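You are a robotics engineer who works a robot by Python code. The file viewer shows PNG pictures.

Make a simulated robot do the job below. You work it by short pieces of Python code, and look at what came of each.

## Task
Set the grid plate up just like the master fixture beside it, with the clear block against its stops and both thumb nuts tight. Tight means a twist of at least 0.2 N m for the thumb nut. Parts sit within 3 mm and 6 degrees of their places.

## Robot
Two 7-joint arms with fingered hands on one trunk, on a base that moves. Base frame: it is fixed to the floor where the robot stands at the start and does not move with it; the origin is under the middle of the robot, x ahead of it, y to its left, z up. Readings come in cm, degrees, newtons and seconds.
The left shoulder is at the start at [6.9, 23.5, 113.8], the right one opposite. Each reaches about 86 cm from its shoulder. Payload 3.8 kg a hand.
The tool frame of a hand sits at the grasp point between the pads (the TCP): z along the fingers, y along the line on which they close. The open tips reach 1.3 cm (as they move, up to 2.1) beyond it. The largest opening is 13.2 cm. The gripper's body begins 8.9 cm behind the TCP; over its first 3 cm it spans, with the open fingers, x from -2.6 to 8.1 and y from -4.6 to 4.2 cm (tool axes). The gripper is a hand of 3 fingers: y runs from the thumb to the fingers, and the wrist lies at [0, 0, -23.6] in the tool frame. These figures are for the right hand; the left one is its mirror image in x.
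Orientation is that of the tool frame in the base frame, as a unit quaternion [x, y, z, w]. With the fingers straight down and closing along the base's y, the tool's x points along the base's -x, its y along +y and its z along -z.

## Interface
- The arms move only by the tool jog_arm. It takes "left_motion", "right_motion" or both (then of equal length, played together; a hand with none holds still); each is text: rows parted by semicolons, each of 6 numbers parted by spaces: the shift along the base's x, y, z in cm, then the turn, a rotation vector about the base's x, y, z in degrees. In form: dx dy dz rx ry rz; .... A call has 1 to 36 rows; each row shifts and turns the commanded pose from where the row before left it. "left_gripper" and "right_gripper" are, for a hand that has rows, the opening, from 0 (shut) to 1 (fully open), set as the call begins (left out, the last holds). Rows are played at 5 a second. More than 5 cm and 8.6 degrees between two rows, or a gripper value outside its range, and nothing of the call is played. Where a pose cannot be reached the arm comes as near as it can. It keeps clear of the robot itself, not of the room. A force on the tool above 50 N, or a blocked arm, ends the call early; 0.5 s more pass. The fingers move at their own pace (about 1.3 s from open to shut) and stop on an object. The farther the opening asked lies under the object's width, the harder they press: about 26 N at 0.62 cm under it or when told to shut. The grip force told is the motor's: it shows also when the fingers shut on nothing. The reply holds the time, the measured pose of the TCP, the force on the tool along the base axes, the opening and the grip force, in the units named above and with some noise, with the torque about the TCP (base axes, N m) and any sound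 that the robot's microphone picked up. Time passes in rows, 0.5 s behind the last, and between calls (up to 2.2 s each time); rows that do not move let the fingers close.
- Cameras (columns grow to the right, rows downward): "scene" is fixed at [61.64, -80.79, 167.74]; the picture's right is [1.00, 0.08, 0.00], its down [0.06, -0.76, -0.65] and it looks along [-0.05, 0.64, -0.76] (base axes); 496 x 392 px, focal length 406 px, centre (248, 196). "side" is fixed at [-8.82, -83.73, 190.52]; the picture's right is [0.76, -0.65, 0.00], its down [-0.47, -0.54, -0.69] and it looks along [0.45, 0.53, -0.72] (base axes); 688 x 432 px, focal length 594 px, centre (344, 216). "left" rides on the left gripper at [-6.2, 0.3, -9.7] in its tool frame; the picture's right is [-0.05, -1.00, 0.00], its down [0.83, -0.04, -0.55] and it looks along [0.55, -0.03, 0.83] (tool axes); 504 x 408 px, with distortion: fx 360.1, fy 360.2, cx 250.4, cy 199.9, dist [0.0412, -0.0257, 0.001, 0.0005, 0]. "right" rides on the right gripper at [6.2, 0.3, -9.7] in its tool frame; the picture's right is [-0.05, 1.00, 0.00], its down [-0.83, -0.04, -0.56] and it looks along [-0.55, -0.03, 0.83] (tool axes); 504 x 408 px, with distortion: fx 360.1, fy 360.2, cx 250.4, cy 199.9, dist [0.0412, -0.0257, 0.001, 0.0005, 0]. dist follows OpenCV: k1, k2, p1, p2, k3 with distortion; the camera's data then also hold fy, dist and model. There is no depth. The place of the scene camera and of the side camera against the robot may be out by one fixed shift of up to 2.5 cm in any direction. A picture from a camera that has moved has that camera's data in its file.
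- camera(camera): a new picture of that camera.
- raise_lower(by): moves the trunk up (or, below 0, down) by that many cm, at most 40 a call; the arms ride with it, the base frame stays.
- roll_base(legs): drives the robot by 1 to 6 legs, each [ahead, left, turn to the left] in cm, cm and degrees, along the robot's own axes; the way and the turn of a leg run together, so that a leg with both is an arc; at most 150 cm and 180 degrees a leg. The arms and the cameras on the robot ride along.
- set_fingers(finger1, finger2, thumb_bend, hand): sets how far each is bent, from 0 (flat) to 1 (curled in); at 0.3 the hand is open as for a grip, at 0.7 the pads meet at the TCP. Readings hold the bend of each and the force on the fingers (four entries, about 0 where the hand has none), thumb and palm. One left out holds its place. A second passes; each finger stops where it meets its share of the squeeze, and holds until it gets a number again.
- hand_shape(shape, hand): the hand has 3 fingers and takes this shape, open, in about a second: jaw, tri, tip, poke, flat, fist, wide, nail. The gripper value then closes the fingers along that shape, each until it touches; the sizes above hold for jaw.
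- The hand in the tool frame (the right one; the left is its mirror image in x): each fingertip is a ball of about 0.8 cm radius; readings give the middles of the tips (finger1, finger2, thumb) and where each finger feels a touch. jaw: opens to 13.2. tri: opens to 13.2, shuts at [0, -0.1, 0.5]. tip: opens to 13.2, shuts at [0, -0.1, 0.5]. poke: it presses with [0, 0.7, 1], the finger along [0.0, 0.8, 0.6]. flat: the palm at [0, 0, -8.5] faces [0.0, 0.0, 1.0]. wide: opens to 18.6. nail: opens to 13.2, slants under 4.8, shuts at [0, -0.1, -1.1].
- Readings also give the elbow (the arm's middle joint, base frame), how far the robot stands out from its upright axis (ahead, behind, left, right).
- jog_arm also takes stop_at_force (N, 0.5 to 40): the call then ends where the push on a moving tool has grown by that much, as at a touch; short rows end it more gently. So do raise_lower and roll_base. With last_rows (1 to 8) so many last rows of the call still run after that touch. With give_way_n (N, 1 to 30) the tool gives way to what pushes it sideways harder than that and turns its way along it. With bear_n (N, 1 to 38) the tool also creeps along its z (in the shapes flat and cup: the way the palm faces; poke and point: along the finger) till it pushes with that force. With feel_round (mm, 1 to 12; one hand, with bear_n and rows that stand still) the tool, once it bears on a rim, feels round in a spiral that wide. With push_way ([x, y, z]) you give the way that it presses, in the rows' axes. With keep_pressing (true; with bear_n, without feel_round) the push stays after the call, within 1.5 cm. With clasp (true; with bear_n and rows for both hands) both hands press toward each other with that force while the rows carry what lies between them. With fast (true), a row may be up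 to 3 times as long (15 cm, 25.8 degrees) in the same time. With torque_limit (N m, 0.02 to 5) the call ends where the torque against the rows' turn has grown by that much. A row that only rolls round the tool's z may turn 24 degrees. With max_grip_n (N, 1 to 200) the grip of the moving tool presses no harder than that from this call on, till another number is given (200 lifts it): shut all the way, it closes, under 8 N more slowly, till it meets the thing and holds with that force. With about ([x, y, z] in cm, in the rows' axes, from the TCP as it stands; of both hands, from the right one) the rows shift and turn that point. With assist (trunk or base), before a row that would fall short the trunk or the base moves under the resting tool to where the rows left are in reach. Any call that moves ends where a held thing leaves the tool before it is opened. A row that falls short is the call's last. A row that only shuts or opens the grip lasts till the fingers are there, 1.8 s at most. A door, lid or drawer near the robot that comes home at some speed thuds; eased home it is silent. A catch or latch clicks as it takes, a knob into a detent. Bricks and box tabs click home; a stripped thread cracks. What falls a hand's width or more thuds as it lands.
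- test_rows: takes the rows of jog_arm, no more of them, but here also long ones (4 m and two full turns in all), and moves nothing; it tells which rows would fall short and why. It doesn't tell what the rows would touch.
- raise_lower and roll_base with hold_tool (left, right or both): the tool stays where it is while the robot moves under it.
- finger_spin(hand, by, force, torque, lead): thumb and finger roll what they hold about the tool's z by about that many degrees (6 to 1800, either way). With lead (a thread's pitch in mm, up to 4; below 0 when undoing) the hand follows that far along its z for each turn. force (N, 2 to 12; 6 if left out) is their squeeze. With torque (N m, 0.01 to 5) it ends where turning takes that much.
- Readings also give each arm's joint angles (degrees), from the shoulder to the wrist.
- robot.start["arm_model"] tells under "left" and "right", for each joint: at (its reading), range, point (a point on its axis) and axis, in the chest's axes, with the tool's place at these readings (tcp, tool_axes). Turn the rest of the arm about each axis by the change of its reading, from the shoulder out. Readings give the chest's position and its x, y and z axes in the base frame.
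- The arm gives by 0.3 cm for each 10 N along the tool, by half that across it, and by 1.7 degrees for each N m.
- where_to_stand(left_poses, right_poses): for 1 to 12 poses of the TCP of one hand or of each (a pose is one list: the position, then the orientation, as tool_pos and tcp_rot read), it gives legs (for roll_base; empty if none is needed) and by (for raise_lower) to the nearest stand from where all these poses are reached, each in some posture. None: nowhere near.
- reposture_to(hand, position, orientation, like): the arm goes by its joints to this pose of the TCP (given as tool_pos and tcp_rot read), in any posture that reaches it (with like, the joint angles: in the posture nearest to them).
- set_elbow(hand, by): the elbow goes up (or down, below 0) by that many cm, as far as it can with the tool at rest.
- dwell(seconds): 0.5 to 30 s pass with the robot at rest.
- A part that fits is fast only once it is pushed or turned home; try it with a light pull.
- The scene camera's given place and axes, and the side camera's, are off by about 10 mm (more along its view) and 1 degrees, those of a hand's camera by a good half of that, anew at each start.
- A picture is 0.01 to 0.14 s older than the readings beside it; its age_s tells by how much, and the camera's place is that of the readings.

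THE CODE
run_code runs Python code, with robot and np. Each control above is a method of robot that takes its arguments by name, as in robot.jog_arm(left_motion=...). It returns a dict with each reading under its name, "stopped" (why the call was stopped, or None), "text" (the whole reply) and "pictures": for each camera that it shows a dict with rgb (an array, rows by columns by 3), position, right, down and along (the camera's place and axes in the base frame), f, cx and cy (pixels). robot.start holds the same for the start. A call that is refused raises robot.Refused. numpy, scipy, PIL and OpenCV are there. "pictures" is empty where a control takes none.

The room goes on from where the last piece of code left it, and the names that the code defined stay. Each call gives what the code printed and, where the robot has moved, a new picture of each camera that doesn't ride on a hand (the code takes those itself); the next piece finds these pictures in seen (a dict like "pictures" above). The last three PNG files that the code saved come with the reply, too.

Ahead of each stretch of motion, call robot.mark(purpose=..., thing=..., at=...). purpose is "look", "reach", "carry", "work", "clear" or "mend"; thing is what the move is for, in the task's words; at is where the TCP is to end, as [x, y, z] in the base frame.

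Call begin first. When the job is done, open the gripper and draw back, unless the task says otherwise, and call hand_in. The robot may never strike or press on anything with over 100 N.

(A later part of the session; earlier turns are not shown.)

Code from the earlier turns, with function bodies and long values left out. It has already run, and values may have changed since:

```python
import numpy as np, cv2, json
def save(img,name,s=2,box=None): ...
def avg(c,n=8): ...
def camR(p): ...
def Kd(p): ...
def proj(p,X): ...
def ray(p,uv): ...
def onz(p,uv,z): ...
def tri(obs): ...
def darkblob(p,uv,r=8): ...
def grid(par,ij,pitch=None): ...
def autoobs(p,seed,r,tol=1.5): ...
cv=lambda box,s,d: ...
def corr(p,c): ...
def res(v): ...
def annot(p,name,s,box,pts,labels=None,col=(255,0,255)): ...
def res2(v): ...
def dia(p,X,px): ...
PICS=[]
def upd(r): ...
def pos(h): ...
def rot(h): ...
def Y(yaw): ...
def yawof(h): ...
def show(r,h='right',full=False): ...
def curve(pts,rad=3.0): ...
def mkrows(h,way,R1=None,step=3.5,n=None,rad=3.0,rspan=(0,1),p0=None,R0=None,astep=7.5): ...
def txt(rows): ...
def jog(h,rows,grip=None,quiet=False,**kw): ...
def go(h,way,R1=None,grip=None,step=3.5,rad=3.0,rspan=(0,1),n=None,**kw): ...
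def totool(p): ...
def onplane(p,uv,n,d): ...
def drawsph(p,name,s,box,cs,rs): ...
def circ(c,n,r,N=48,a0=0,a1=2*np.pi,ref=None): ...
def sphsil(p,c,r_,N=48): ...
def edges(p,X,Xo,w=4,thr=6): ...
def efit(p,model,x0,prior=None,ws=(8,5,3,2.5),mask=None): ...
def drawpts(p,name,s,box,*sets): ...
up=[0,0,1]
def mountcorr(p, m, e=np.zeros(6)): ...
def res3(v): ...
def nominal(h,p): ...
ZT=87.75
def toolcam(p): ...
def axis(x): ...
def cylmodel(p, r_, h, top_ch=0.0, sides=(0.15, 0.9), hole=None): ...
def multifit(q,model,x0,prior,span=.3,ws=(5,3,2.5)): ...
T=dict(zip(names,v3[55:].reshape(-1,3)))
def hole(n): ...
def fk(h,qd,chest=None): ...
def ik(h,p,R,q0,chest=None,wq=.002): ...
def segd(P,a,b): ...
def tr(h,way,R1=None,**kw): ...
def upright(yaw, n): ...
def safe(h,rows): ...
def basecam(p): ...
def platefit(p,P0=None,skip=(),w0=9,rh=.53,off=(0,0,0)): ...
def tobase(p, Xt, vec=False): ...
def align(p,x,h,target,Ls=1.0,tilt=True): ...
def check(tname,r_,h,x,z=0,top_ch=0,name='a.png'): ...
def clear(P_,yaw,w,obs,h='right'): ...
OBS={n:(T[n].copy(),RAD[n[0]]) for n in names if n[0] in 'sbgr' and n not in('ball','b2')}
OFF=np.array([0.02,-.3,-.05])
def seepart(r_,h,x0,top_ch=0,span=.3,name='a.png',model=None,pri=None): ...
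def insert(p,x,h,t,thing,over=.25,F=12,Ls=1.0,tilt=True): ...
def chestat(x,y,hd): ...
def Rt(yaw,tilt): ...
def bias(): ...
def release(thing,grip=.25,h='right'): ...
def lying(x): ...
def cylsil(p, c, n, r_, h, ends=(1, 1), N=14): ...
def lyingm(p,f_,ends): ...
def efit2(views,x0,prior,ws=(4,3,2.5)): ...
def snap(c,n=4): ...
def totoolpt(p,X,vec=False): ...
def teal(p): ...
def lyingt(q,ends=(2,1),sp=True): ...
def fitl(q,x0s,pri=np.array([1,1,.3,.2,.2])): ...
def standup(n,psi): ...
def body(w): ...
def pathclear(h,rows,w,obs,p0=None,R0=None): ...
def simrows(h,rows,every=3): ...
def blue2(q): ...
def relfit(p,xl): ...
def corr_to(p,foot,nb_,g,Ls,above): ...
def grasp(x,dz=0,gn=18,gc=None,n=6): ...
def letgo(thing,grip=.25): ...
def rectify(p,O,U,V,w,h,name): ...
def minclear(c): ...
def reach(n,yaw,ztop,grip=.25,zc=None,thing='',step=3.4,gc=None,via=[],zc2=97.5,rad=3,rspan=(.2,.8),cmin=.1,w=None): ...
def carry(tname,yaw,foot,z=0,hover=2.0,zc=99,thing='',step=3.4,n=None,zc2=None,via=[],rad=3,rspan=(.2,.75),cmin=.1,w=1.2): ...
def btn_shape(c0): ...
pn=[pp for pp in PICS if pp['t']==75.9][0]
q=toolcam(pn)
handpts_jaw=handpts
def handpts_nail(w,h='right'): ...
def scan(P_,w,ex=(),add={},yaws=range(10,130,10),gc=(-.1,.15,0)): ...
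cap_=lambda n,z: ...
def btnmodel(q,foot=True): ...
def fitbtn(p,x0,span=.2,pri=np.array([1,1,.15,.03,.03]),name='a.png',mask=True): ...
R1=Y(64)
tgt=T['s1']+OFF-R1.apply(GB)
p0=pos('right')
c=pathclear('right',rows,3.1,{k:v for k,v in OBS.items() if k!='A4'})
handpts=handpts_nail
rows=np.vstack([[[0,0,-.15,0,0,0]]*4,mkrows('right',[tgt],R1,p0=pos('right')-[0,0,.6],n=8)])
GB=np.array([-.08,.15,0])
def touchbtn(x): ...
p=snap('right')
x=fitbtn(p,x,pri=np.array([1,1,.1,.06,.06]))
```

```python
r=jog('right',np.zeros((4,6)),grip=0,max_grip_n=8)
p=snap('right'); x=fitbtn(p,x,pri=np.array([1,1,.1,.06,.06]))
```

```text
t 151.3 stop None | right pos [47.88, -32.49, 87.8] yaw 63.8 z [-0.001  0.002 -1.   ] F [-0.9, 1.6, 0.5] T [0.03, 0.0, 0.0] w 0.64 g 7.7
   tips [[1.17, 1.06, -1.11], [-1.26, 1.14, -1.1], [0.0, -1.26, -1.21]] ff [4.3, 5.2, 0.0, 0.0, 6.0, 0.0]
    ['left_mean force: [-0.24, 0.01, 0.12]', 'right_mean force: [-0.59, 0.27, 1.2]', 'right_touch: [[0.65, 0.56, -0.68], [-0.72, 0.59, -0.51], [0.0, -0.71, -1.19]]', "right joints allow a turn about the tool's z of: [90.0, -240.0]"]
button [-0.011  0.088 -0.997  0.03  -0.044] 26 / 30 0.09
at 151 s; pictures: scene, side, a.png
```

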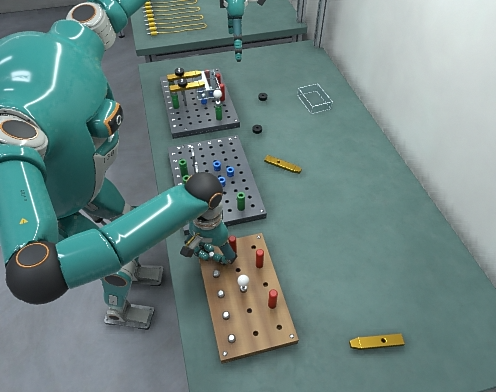

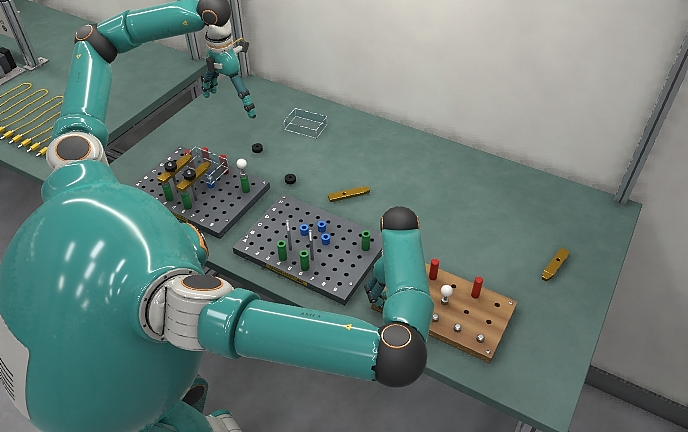

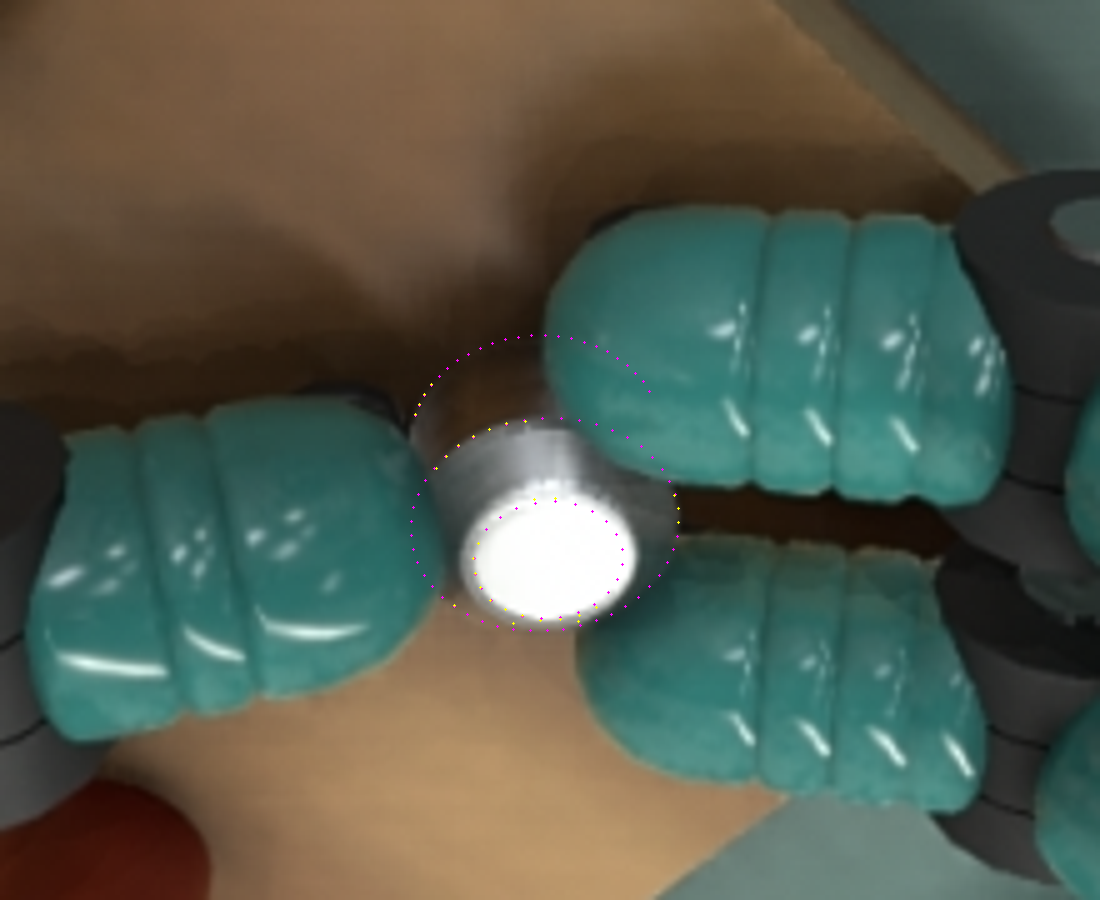

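```python
robot.mark(purpose='carry',thing='rest button',at=(hole('E5')+[0,0,2]).round(2).tolist())
r=jog('right',[[0,0,.4,0,0,0],[0,0,.7,0,0,0],[0,0,.8,0,0,0],[0,0,.6,0,0,0]]); del OBS['s1']
p=snap('right'); x=fitbtn(p,x,pri=np.array([1,1,.1,.1,.1]),span=.1)
sd=avg('side'); save(sd,'b.png',12,(355,265,425,325))
```

```text
t 152.4 stop None | right pos [48.0, -32.56, 90.18] yaw 63.8 z [ 0.001  0.003 -1.   ] F [0.7, -0.2, -0.5] T [0.02, -0.01, 0.03] w 0.62 g 7.8
   tips [[1.17, 1.06, -1.11], [-1.19, 1.12, -0.97], [-0.1, -1.32, -1.3]] ff [4.0, 4.6, 0.0, 0.0, 6.2, 0.1]
    ['right_touch: [[0.68, 0.45, -0.76], [-0.73, 0.65, -0.79], [0.05, -0.56, -1.15]]', "right joints allow a turn about the tool's z of: [90.0, -240.0]"]
button [-0.037  0.118 -0.963  0.021 -0.091] 34 / 37 0.15
at 152 s; pictures: scene, side, a.png, b.png
```

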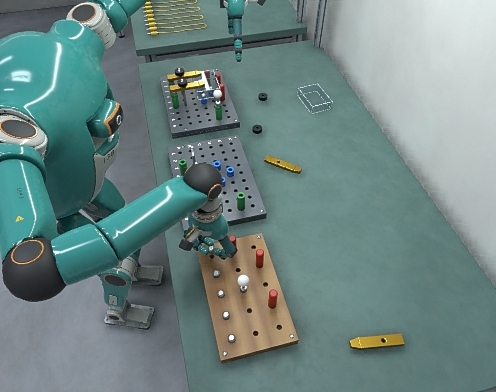

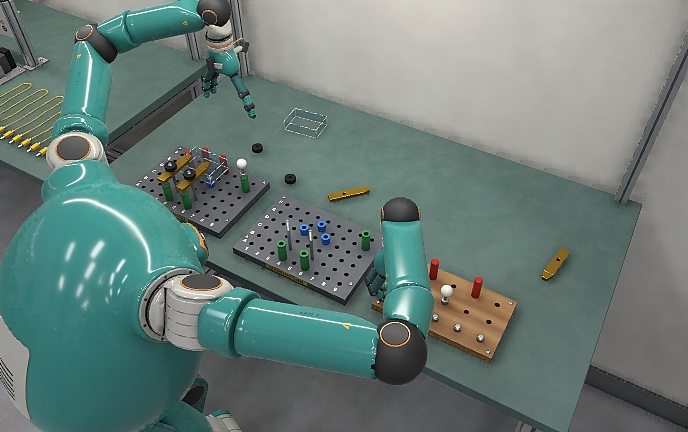

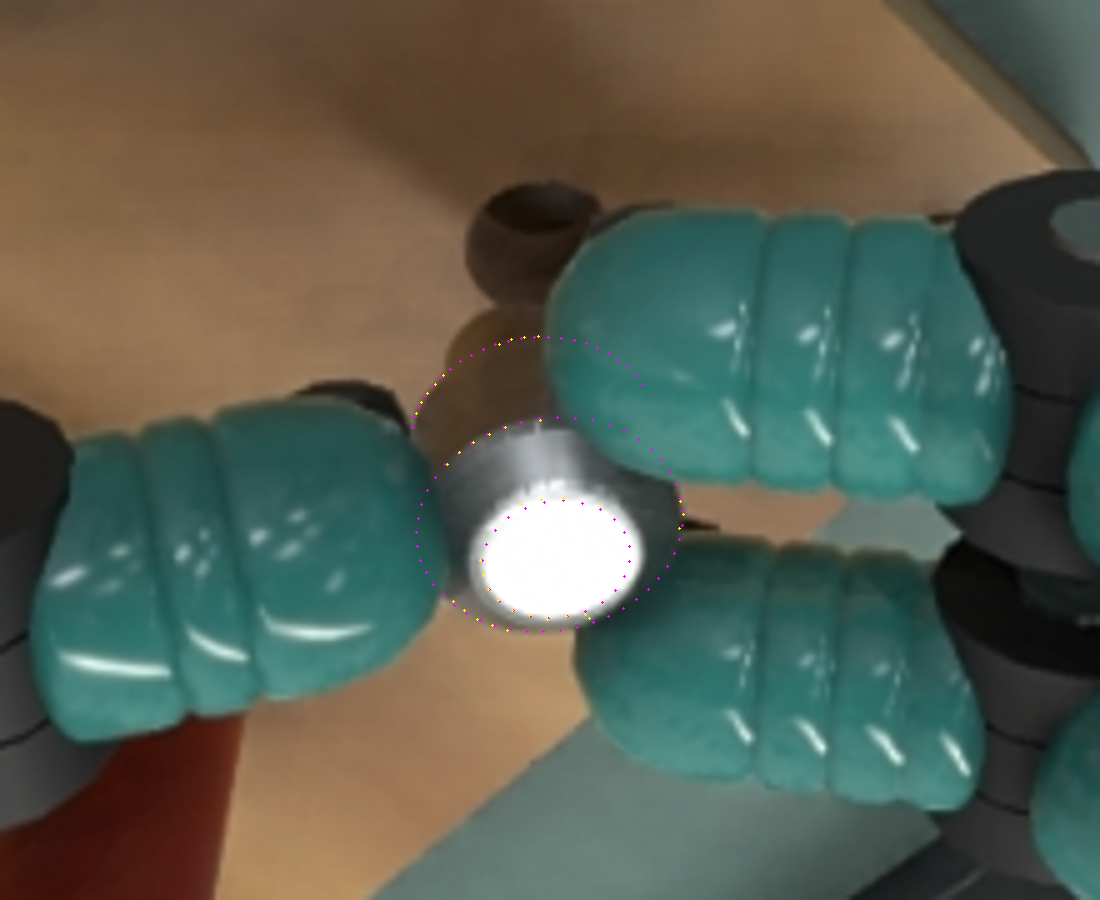

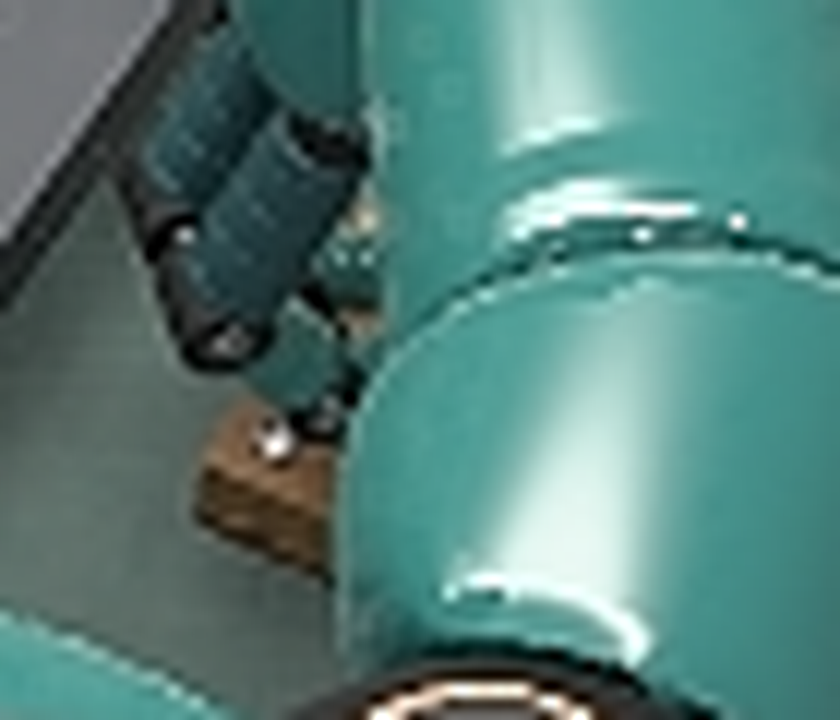

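```python
def btnheld(q):
    def m(x):
        c=np.array(x[:3]); n=axis(x)
        return cylsil(q,c,n,.8,.9,ends=(2,1),N=24)[:2]+[circ(c-n*.31,n,.435,16)]+[cylsil(q,c+n*1.98,n,.5,.1,ends=(1,0),N=24)[0]]
    return m
def fitheld(p,x0,name='a.png'):
    q=toolcam(p); m=teal(q); out=[]
    for a in (-.06,0,.06):
        for b in (-.08,0,.08):
            try: out.append(efit(q,btnheld(q),np.array(x0)+[0,b*.5,0,a,b],prior=np.array([1,1,.08,.1,.1]),ws=(4,3,2),mask=m))
            except Exception as ex: pass
    x,I=max(out,key=lambda a:a[1]['inl']); print('held',x.round(3),I['inl'],'/',I['n'],I['med']); return x,I
def socket(p,tname,z):
    f_,n_,J=platefit(p); g0=f_([hole(tname)+[0,0,z]])[0]; m=teal(p)
    mg=lambda x:[circ(x[:3],n_,1.0,48),circ(x[:3],n_,.6,24)]
    out=[efit(p,mg,g0+[a,b,0],prior=np.array([.1,.1,.03]),ws=(3,2.5,2),mask=m) for a in(-.06,.06) for b in(-.06,.06)]
    g,K=max(out,key=lambda a:a[1]['inl']); print('plate',J['x'].round(3),J['nh'],J['med'],'socket-grid',(g-g0).round(3),K['inl'],K['n'],K['med'])
    return g,g0,n_,K
def checkbtn(tname,z,x,name='a.png'):
    p=snap('right'); x,I=fitheld(p,x); g,g0,n_,K=socket(p,tname,z)
    n=tobase(p,axis(x),True); foot=tobase(p,x[:3]+axis(x)*.9)
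    print('foot-g',(foot-g).round(3),'tip-g',(foot+n*1.2-g).round(3),'axis',(n+n_).round(3))
    drawpts(p,name,5,(150,90,370,290),I['u'],K['u'],K['e']); return p,x,g,g0
x,I=fitheld(p,x)
def carrybtn(tname,yaw,x,z,zc=96.5,via=[],rad=3,zc2=None,hover=2.2):
    R1=upright(yaw,axis(x)); tgt=hole(tname)+OFF+[0,0,z+hover+.05]-R1.apply(x[:3]+axis(x)*.9); p0=pos('right')
    robot.mark(purpose='carry',thing='rest button',at=(tgt-[0,0,hover]).round(2).tolist())
    rows=mkrows('right',[[p0[0],p0[1],zc],*via,[tgt[0],tgt[1],zc2 or zc],tgt],R1,step=3.0,rad=rad,rspan=(.15,.8))
    c=pathclear('right',rows,.8,{k:v for k,v in OBS.items() if k!=tname}); print(c); assert minclear(c)>=.1
    return jog('right',safe('right',rows))
r=carrybtn('E5',62,x,2,zc=97.5,zc2=97)
p,x,g,g0=checkbtn('E5',2,x)
```

```text
held [-0.08   0.117 -0.909 -0.008 -0.092] 44 / 51 0.21
1.8r1 2.3r1 4.1r1 4.8r1 5.2r1 6.4r1 5.9E9 4.6B6 3.5B6 3.1B6 4.4B6 4.3B4 3.7B4 3.0D6
t 155.7 stop None | right pos [49.23, -6.75, 92.07] yaw 62.4 z [-0.078  0.032 -0.996] F [0.4, -0.1, -0.4] T [-0.02, 0.01, 0.0] w 0.61 g 7.2
   tips [[1.17, 0.86, -1.11], [-1.2, 1.04, -1.04], [-0.01, -1.34, -1.13]] ff [3.4, 4.2, 0.0, 0.0, 5.7, 0.1]
    ['right_touch: [[0.72, 0.46, -0.72], [-0.66, 0.52, -0.65], [0.03, -0.68, -1.08]]', "right joints allow a turn about the tool's z of: [70.0, -270.0]"]
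held [-0.114  0.089 -0.856 -0.007 -0.094] 44 / 49 0.15
plate [-0.049 -0.163  0.147 -0.003 -0.    -0.001  0.543] 7 0.12 socket-grid [ 0.031 -0.018  0.019] 35 40 0.28
foot-g [-0.105 -0.042  2.033] tip-g [-0.093 -0.046  0.833] axis [0.01 0.   0.  ]
at 156 s; pictures: scene, side, a.png
```

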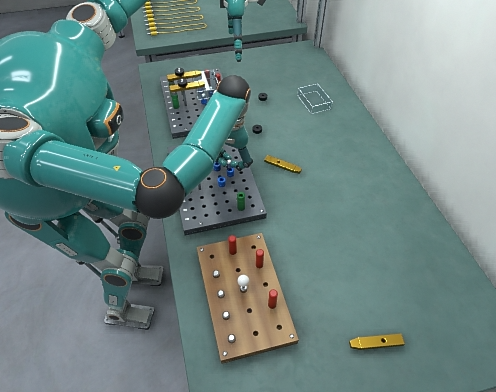

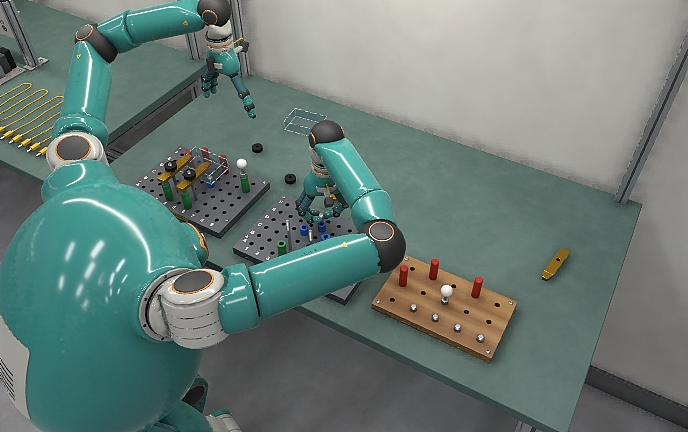

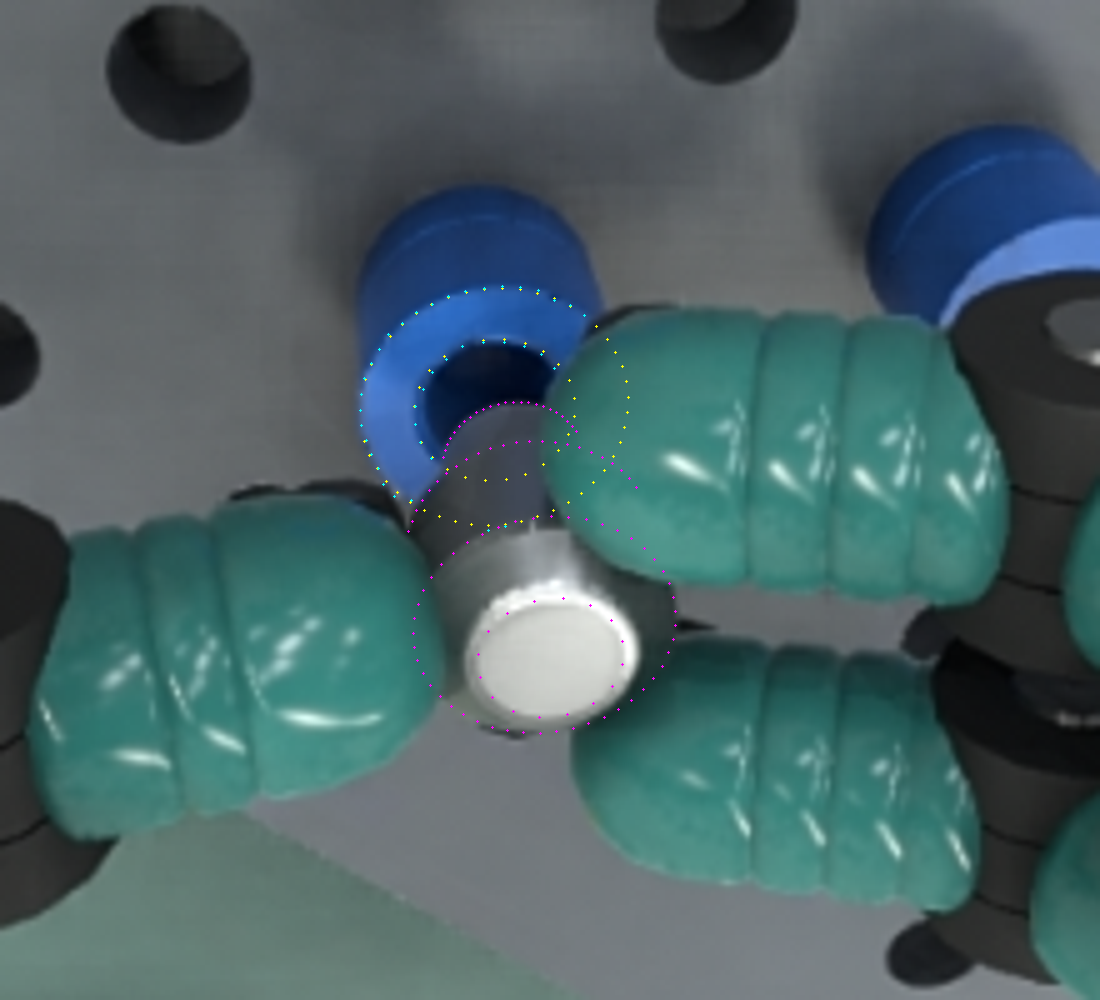

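```python
def insertbtn(p,x,g,F=6,over=.15):
    x=np.array(x); q=toolcam(p); v=x[:3]-q['position']; x[:3]+=v/v[2]*(-.95-x[2])*.5
    return insert(p,x,.9,g,'rest button',over=over,F=F,Ls=1.2)
r=insertbtn(p,x,g)
p=snap('right'); x,I=fitheld(p,x); f_,n_,J=platefit(p); g0=f_([hole('E5')+[0,0,2]])[0]
print('foot-g',(tobase(p,x[:3]+axis(x)*.9)-g0).round(3)); drawpts(p,'a.png',5,(150,90,370,290),I['u'],proj(p,circ(g0,up,1)[0]))
```

```text
corr [ 0.118  0.074 -2.08 ] [0.19 0.57 0.  ]
t 157.8 stop None | right pos [49.37, -6.6, 89.96] yaw 62.3 z [-0.087  0.032 -0.996] F [-0.8, 0.5, 0.3] T [0.01, 0.02, -0.02] w 0.62 g 7.5
   tips [[1.17, 0.86, -1.11], [-1.2, 1.04, -1.04], [-0.01, -1.34, -1.13]] ff [3.6, 5.6, 0.1, 0.0, 6.8, 0.1]
    ['right_touch: [[0.61, 0.48, -0.67], [-0.71, 0.45, -0.68], [-0.06, -0.69, -1.03]]', "right joints allow a turn about the tool's z of: [70.0, -270.0]"]
held [-0.035  0.088 -0.957 -0.031 -0.137] 41 / 49 0.3
foot-g [ 0.066 -0.04  -0.001]
at 158 s; pictures: scene, side, a.png
```

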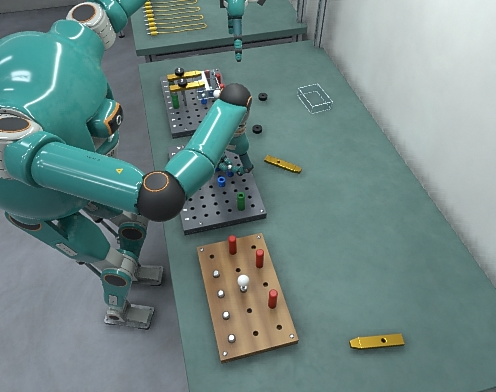

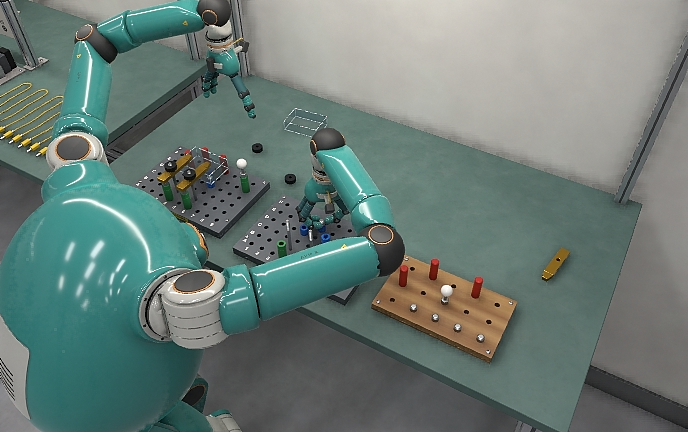

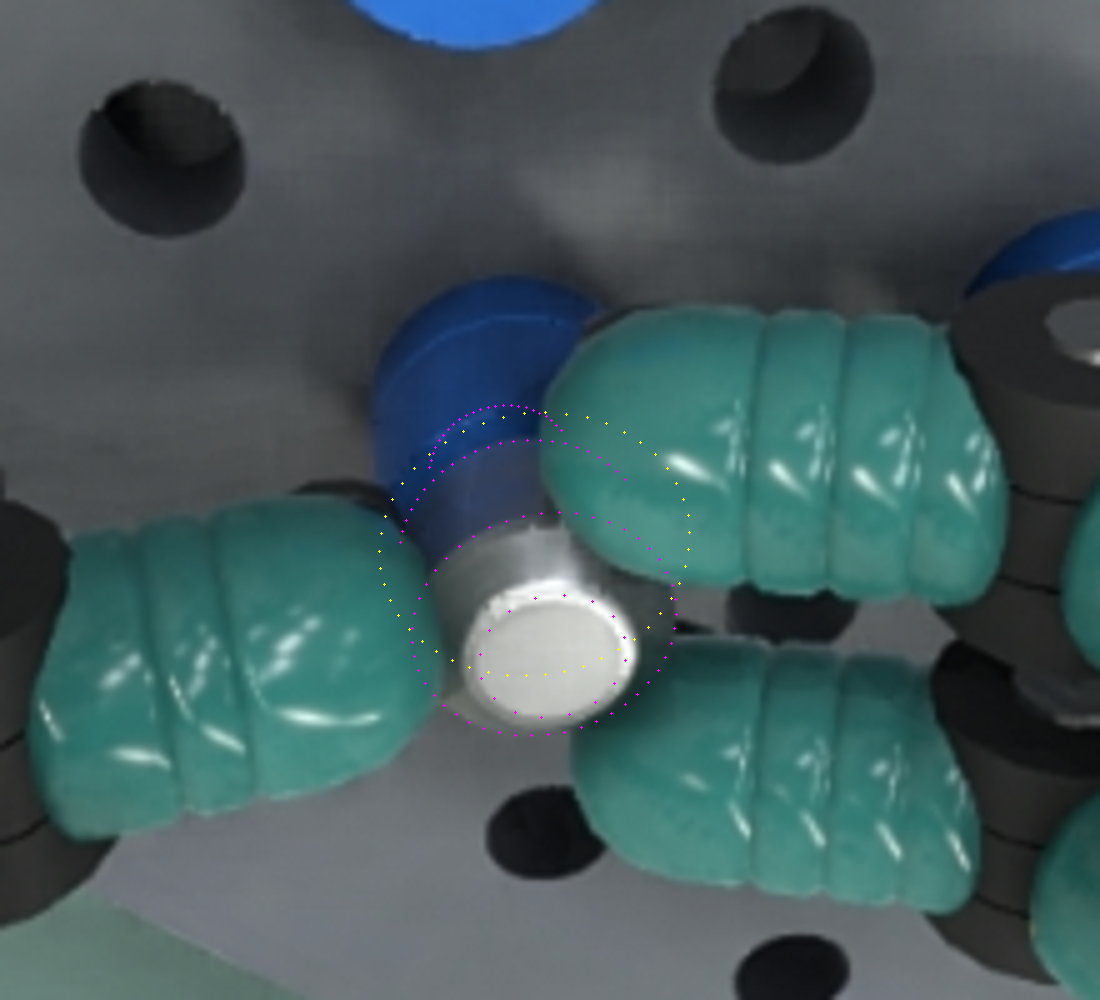

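```python
def seatcheck(tname,z,x,name='b.png'):
    p=snap('right'); x=fitbtn(p,x,pri=np.array([1,1,.15,.06,.06]),span=.1,name=name); f_,n_,J=platefit(p); g0=f_([hole(tname)+[0,0,z]])[0]
    e=tobase(p,x[:3]+axis(x)*.9)-g0; print('seat',e.round(3),(tobase(p,axis(x),True)+n_).round(3)); return e
def letgobtn(grip=.2):
    robot.mark(purpose='clear',thing='rest button',at=pos('right').round(2).tolist())
    r=jog('right',np.zeros((1,6)),grip=grip)
    assert r['right_gripper_width']>2.1 and max(r['right_finger forces'])<3.0, 'not free'
letgobtn()
e=seatcheck('E5',2,x); assert np.linalg.norm(e)<.3
OBS['E5']=(hole('E5')+[0,0,3.1],.9)
def reachbtn(n,yaw,zc=97,zc2=96.5,via=[],rad=3):
    r=reach(n,yaw,T[n][2]+OFF[2]-(ZT+1.0),grip=None,thing='rest button',zc=zc,zc2=zc2,gc=GB,via=via,rad=rad,w=2.7,step=3.0); del OBS[n]
    p=snap('right'); return fitbtn(p,[-.1,.15,.1,0,0])
x=reachbtn('s3',68,zc=97.5)
```

```text
t 159.2 stop None | right pos [49.38, -6.59, 89.99] yaw 62.3 z [-0.084  0.031 -0.996] F [-0.2, -0.3, 0.7] T [-0.01, 0.0, -0.01] w 2.44 g 0.0
   tips [[1.17, 2.09, -1.04], [-1.14, 2.07, -0.95], [0.01, -2.18, -1.21]] ff [0.0, 0.0, 0.0, 0.0, 0.1, 0.0]
    ['left_mean force: [-0.12, -0.12, 0.23]', 'right_mean force: [0.1, -0.03, 0.15]', "right joints allow a turn about the tool's z of: [70.0, -270.0]"]
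button [-0.042  0.085 -0.902 -0.011 -0.101] 72 / 75 0.14
seat [ 0.042 -0.02  -0.029] [ 0.01 -0.    0.  ]
0.7E5 2.2E5 4.1B4 4.6B6 3.2B6 3.3B6 4.3E9 4.9E9 6.1E9 4.7r1 3.8r1 3.8r1 4.5r1 4.4ball 4.0ball 3.0ball 1.5ball 1.4ball 1.2top
t 163.4 stop None | right pos [51.06, -41.96, 89.06] yaw 68.0 z [-0.007  0.007 -1.   ] F [0.2, 0.5, 0.0] T [0.0, -0.02, 0.02] w 2.47 g 0.0
   tips [[1.17, 2.09, -1.04], [-1.14, 2.07, -0.95], [0.01, -2.18, -1.21]] ff [0.0, 0.0, 0.1, 0.0, 0.0, 0.0]
    ["right joints allow a turn about the tool's z of: [120.0, -220.0]"]
button [-0.019 -0.063  0.364  0.054 -0.011] 48 / 60 0.17
at 163 s; pictures: scene, side, b.png, a.png
```

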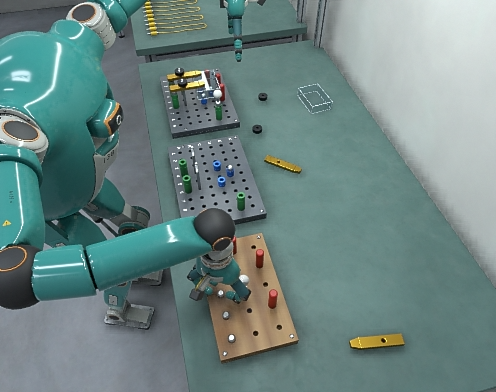

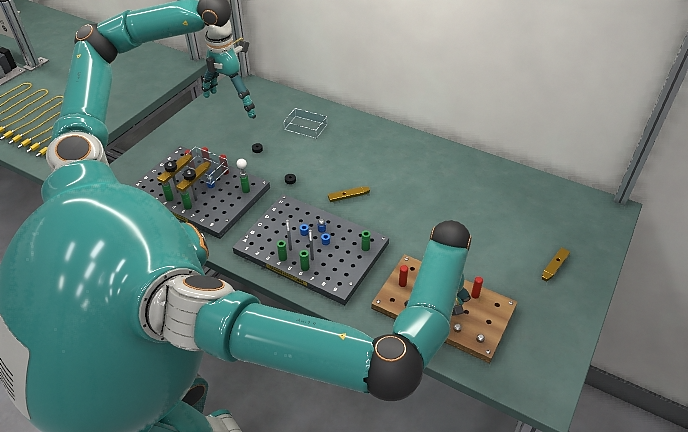

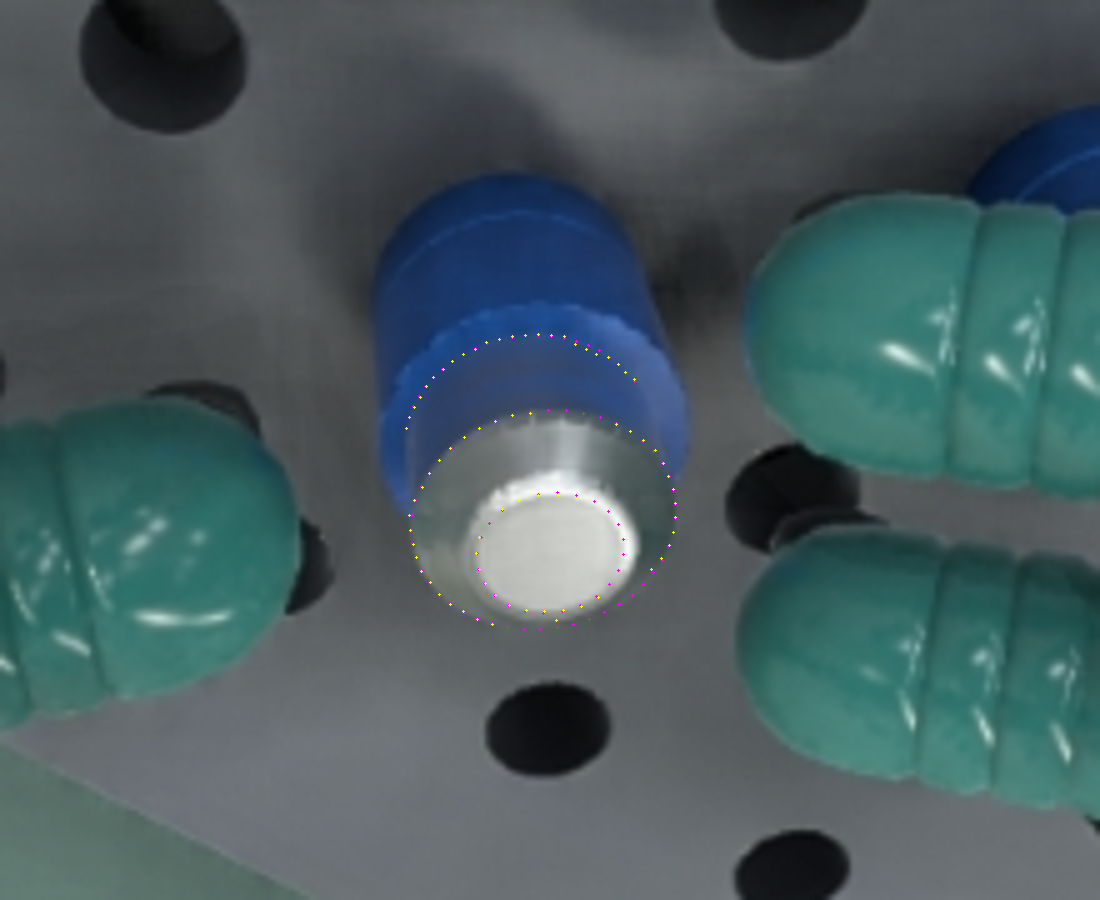

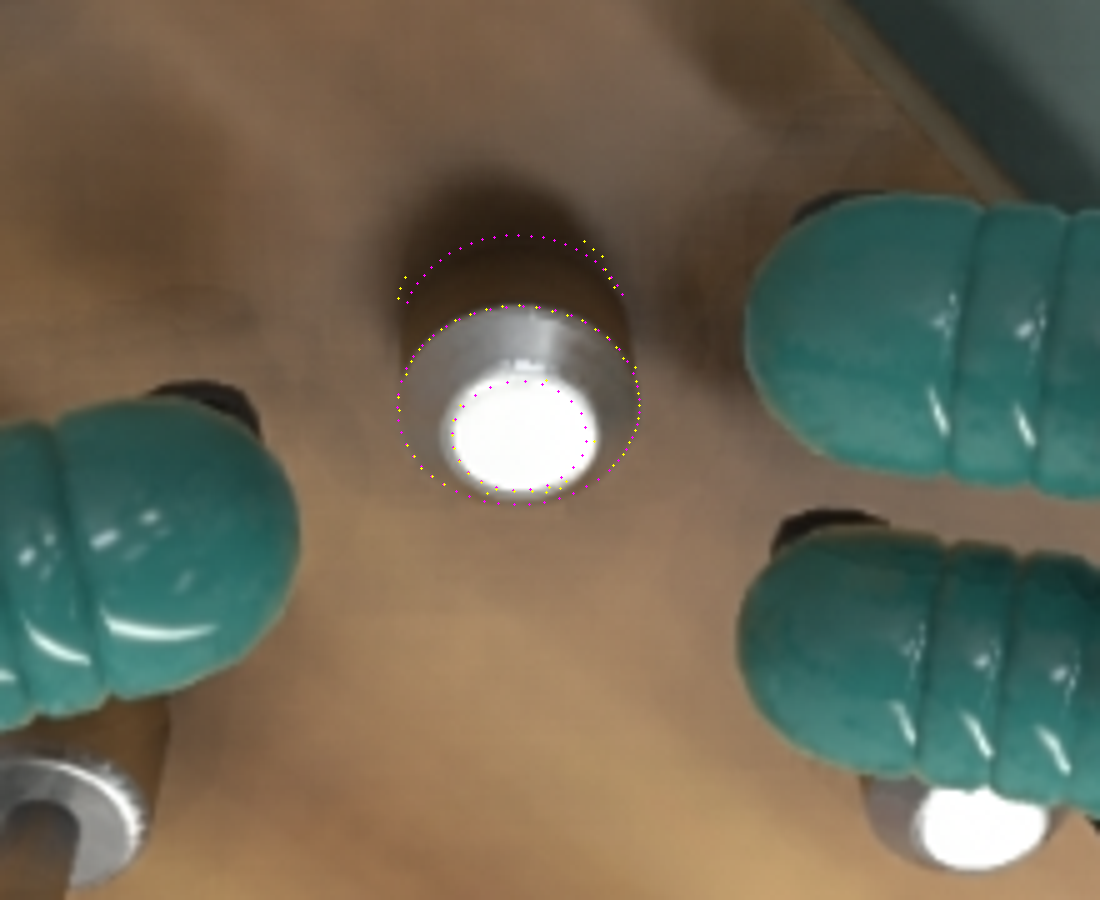

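```python
GB=np.array([-.06,.11,0])
def pickbtn(x):
    r=touchbtn(x); assert r['stopped']
    r=jog('right',np.zeros((6,6)),grip=0,max_grip_n=8)
    p=snap('right'); x=fitbtn(p,[-.05,.1,-.97,0,-.04],pri=np.array([1,1,.08,.06,.06]),span=.1,name='b.png')
    f=r['right_finger forces']; assert min(f[0],f[1],f[4])>1.5 and .3<r['right_gripper_width']<1.0 and abs(x[0])<.25 and abs(x[1]-.1)<.25
    return x
def carrybtn(tname,yaw,x,z,zc=96.5,via=[],rad=3,zc2=None,hover=2.2):
    R1=upright(yaw,axis(x)); tgt=hole(tname)+OFF+[0,0,z+hover+.05]-R1.apply(x[:3]+axis(x)*.9); p0=pos('right')
    robot.mark(purpose='carry',thing='rest button',at=(tgt-[0,0,hover]).round(2).tolist())
    rows=np.vstack([[[0,0,.4,0,0,0],[0,0,.7,0,0,0]],mkrows('right',[[p0[0],p0[1],zc],*via,[tgt[0],tgt[1],zc2 or zc],tgt],R1,step=3.0,rad=rad,rspan=(.15,.8),p0=p0+[0,0,1.1])])
    c=pathclear('right',rows,.8,{k:v for k,v in OBS.items() if k!=tname}); print(c); assert minclear(c.replace('-0.','0.5') if False else ' '.join(c.split()[2:]))>=.1
    return jog('right',safe('right',rows))
x=pickbtn(x)
x=np.array([-.06,.1,-.95,-.01,-.09])
r=carrybtn('A6',54,x,5,zc=98.5,zc2=99.5,via=[[*(hole('A9')+OFF)[:2],99.5]],rad=[3,3,2])
p,x,g,g0=checkbtn('A6',5,x)
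```

```text
t 165.2 stop stopped in row 6 (right hand): the force on the tool changed by as much as was asked; the commanded pose now lies on the row's line, as far along as the tool got | right pos [51.22, -42.12, 87.82] yaw 68.0 z [-0.006  0.006 -1.   ] F [-0.6, -0.2, 0.3] T [0.02, -0.02, -0.03] w 2.52 g 0.1
   tips [[1.17, 2.09, -1.04], [-1.26, 2.16, -1.09], [0.01, -2.18, -1.21]] ff [0.1, 0.2, 0.0, 0.0, 0.3, 0.0]
    ['right_touch: [-, -, [-0.03, -2.27, -0.31]]', "right joints allow a turn about the tool's z of: [120.0, -220.0]", "stopped in row 6 (right hand): the force on the tool changed by as much as was asked; the commanded pose now lies on the row's line, as far along as the tool got"]
t 166.9 stop None | right pos [51.23, -42.08, 87.83] yaw 68.0 z [-0.007  0.007 -1.   ] F [-1.0, 0.7, 0.1] T [0.02, 0.0, 0.0] w 0.62 g 6.0
   tips [[1.17, 0.86, -1.15], [-1.17, 1.17, -0.98], [-0.02, -1.3, -1.18]] ff [1.8, 4.8, 0.1, 0.0, 4.6, 0.0]
    ['left_mean force: [0.15, -0.11, 0.0]', 'right_mean force: [0.0, 0.29, 0.74]', 'right_touch: [[0.58, 0.49, -1.09], [-0.69, 0.69, -0.5], [0.03, -0.62, -1.22]]', "right joints allow a turn about the tool's z of: [120.0, -220.0]"]
button [ 0.029  0.136 -1.13  -0.037 -0.078] 27 / 35 0.31
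0.4top 1.1top 1.3ball 1.5ball 3.2ball 5.5ball 6.7ball 7.3ball 7.3r1 7.1r1 7.4r1 8.5r1 8.4B6 6.3B6 4.6B6 3.3B6 2.0B6 1.5B6 1.5B6
t 171.0 stop None | right pos [38.83, -13.5, 94.75] yaw 54.3 z [-0.076  0.044 -0.996] F [0.0, -0.1, 0.0] T [-0.03, 0.0, -0.03] w 0.56 g 5.5
   tips [[1.17, 0.86, -1.15], [-1.18, 1.13, -0.98], [-0.02, -1.3, -1.18]] ff [2.1, 3.8, 0.1, 0.1, 4.7, 0.0]
    ['right_touch: [[0.56, 0.48, -1.17], [-0.65, 0.7, -0.78], [0.02, -0.61, -1.19]]', "right joints allow a turn about the tool's z of: [50.0, -290.0]"]
held [-0.103  0.115 -0.943  0.008 -0.067] 28 / 32 0.17
plate [-0.108 -0.077  0.105 -0.003 -0.     0.001  0.536] 17 0.14 socket-grid [0.003 0.051 0.004] 11 16 0.5
foot-g [-0.15  -0.034  1.924] tip-g [-0.18  -0.033  0.724] axis [-0.026  0.003  0.   ]
at 171 s; pictures: scene, side, b.png, a.png
```

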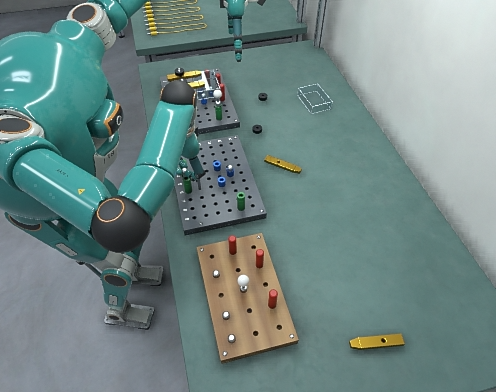

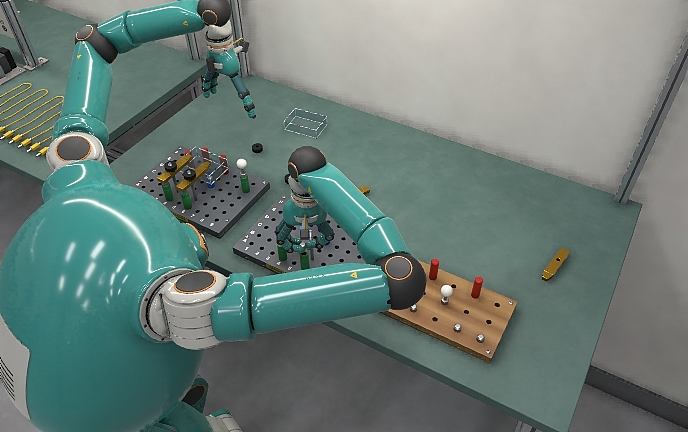

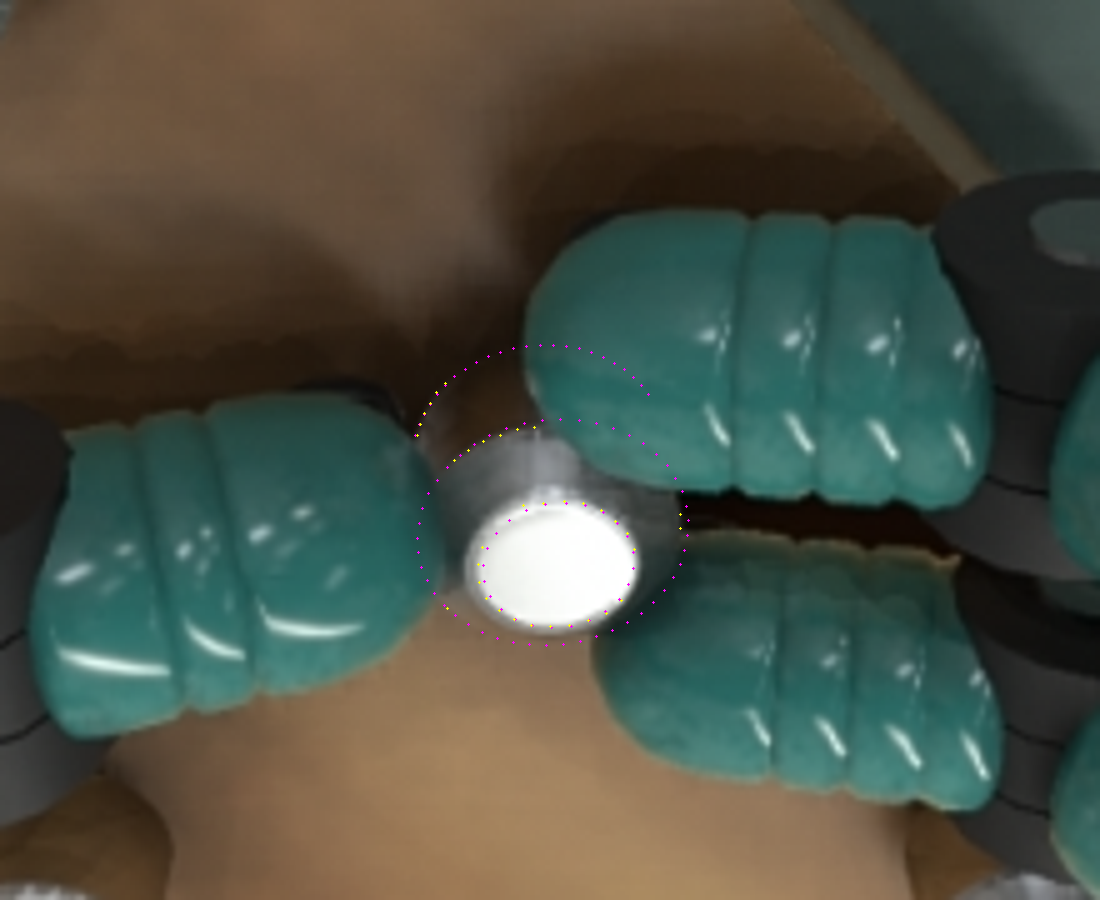

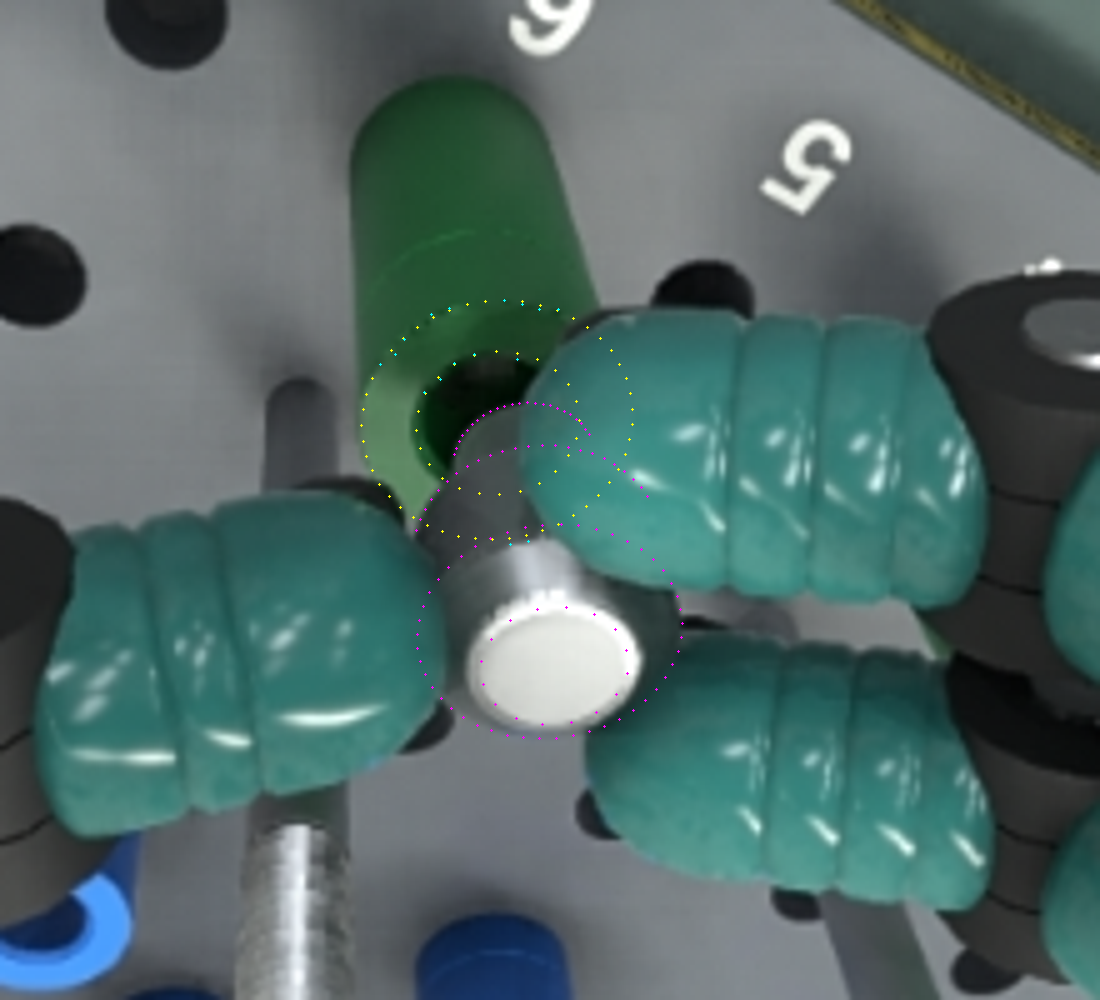

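```python
def finishbtn(p,x,g,tname,z):
    r=insertbtn(p,x,g)
    p=snap('right'); x,I=fitheld(p,x); f_,n_,J=platefit(p); g0=f_([hole(tname)+[0,0,z]])[0]
    e=tobase(p,x[:3]+axis(x)*.9)-g0; print('foot-g',e.round(3)); drawpts(p,'a.png',5,(150,90,370,290),I['u'],proj(p,circ(g0,up,1)[0]))
    assert e[2]<.3 and np.linalg.norm(e[:2])<.3, 'not in'
    letgobtn(); e=seatcheck(tname,z,x); assert np.linalg.norm(e)<.3
    OBS[tname]=(hole(tname)+[0,0,z+1.1],.9)
finishbtn(p,x,(g+g0)/2,'A6',5)
```

```text
corr [ 0.151  0.01  -1.93 ] [-0.03 -1.45 -0.  ]
t 173.1 stop None | right pos [39.07, -13.57, 92.97] yaw 54.2 z [-0.057  0.045 -0.997] F [0.3, 0.8, 0.4] T [0.02, -0.01, 0.02] w 0.57 g 6.5
   tips [[1.17, 0.86, -1.15], [-1.18, 1.13, -0.98], [-0.02, -1.3, -1.18]] ff [2.4, 4.4, 0.0, 0.0, 5.6, 0.0]
    ['right_touch: [[0.65, 0.47, -1.05], [-0.72, 0.61, -0.74], [-0.02, -0.49, -1.11]]', "right joints allow a turn about the tool's z of: [50.0, -290.0]"]
held [-0.576  0.026 -0.224 -0.061 -0.186] 25 / 31 0.31
foot-g [ 0.428  0.329 -0.712]
Traceback (most recent call last):
  File "code76", line 9, in <module>
    finishbtn(p,x,(g+g0)/2,'A6',5)
    ~~~~~~~~~^^^^^^^^^^^^^^^^^^^^^
  File "code76", line 6, in finishbtn
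    assert e[2]<.3 and np.linalg.norm(e[:2])<.3, 'not in'
           ^^^^^^^^^^^^^^^^^^^^^^^^^^^^^^^^^^^^
AssertionError: not in
at 173 s; pictures: scene, side, a.png
```

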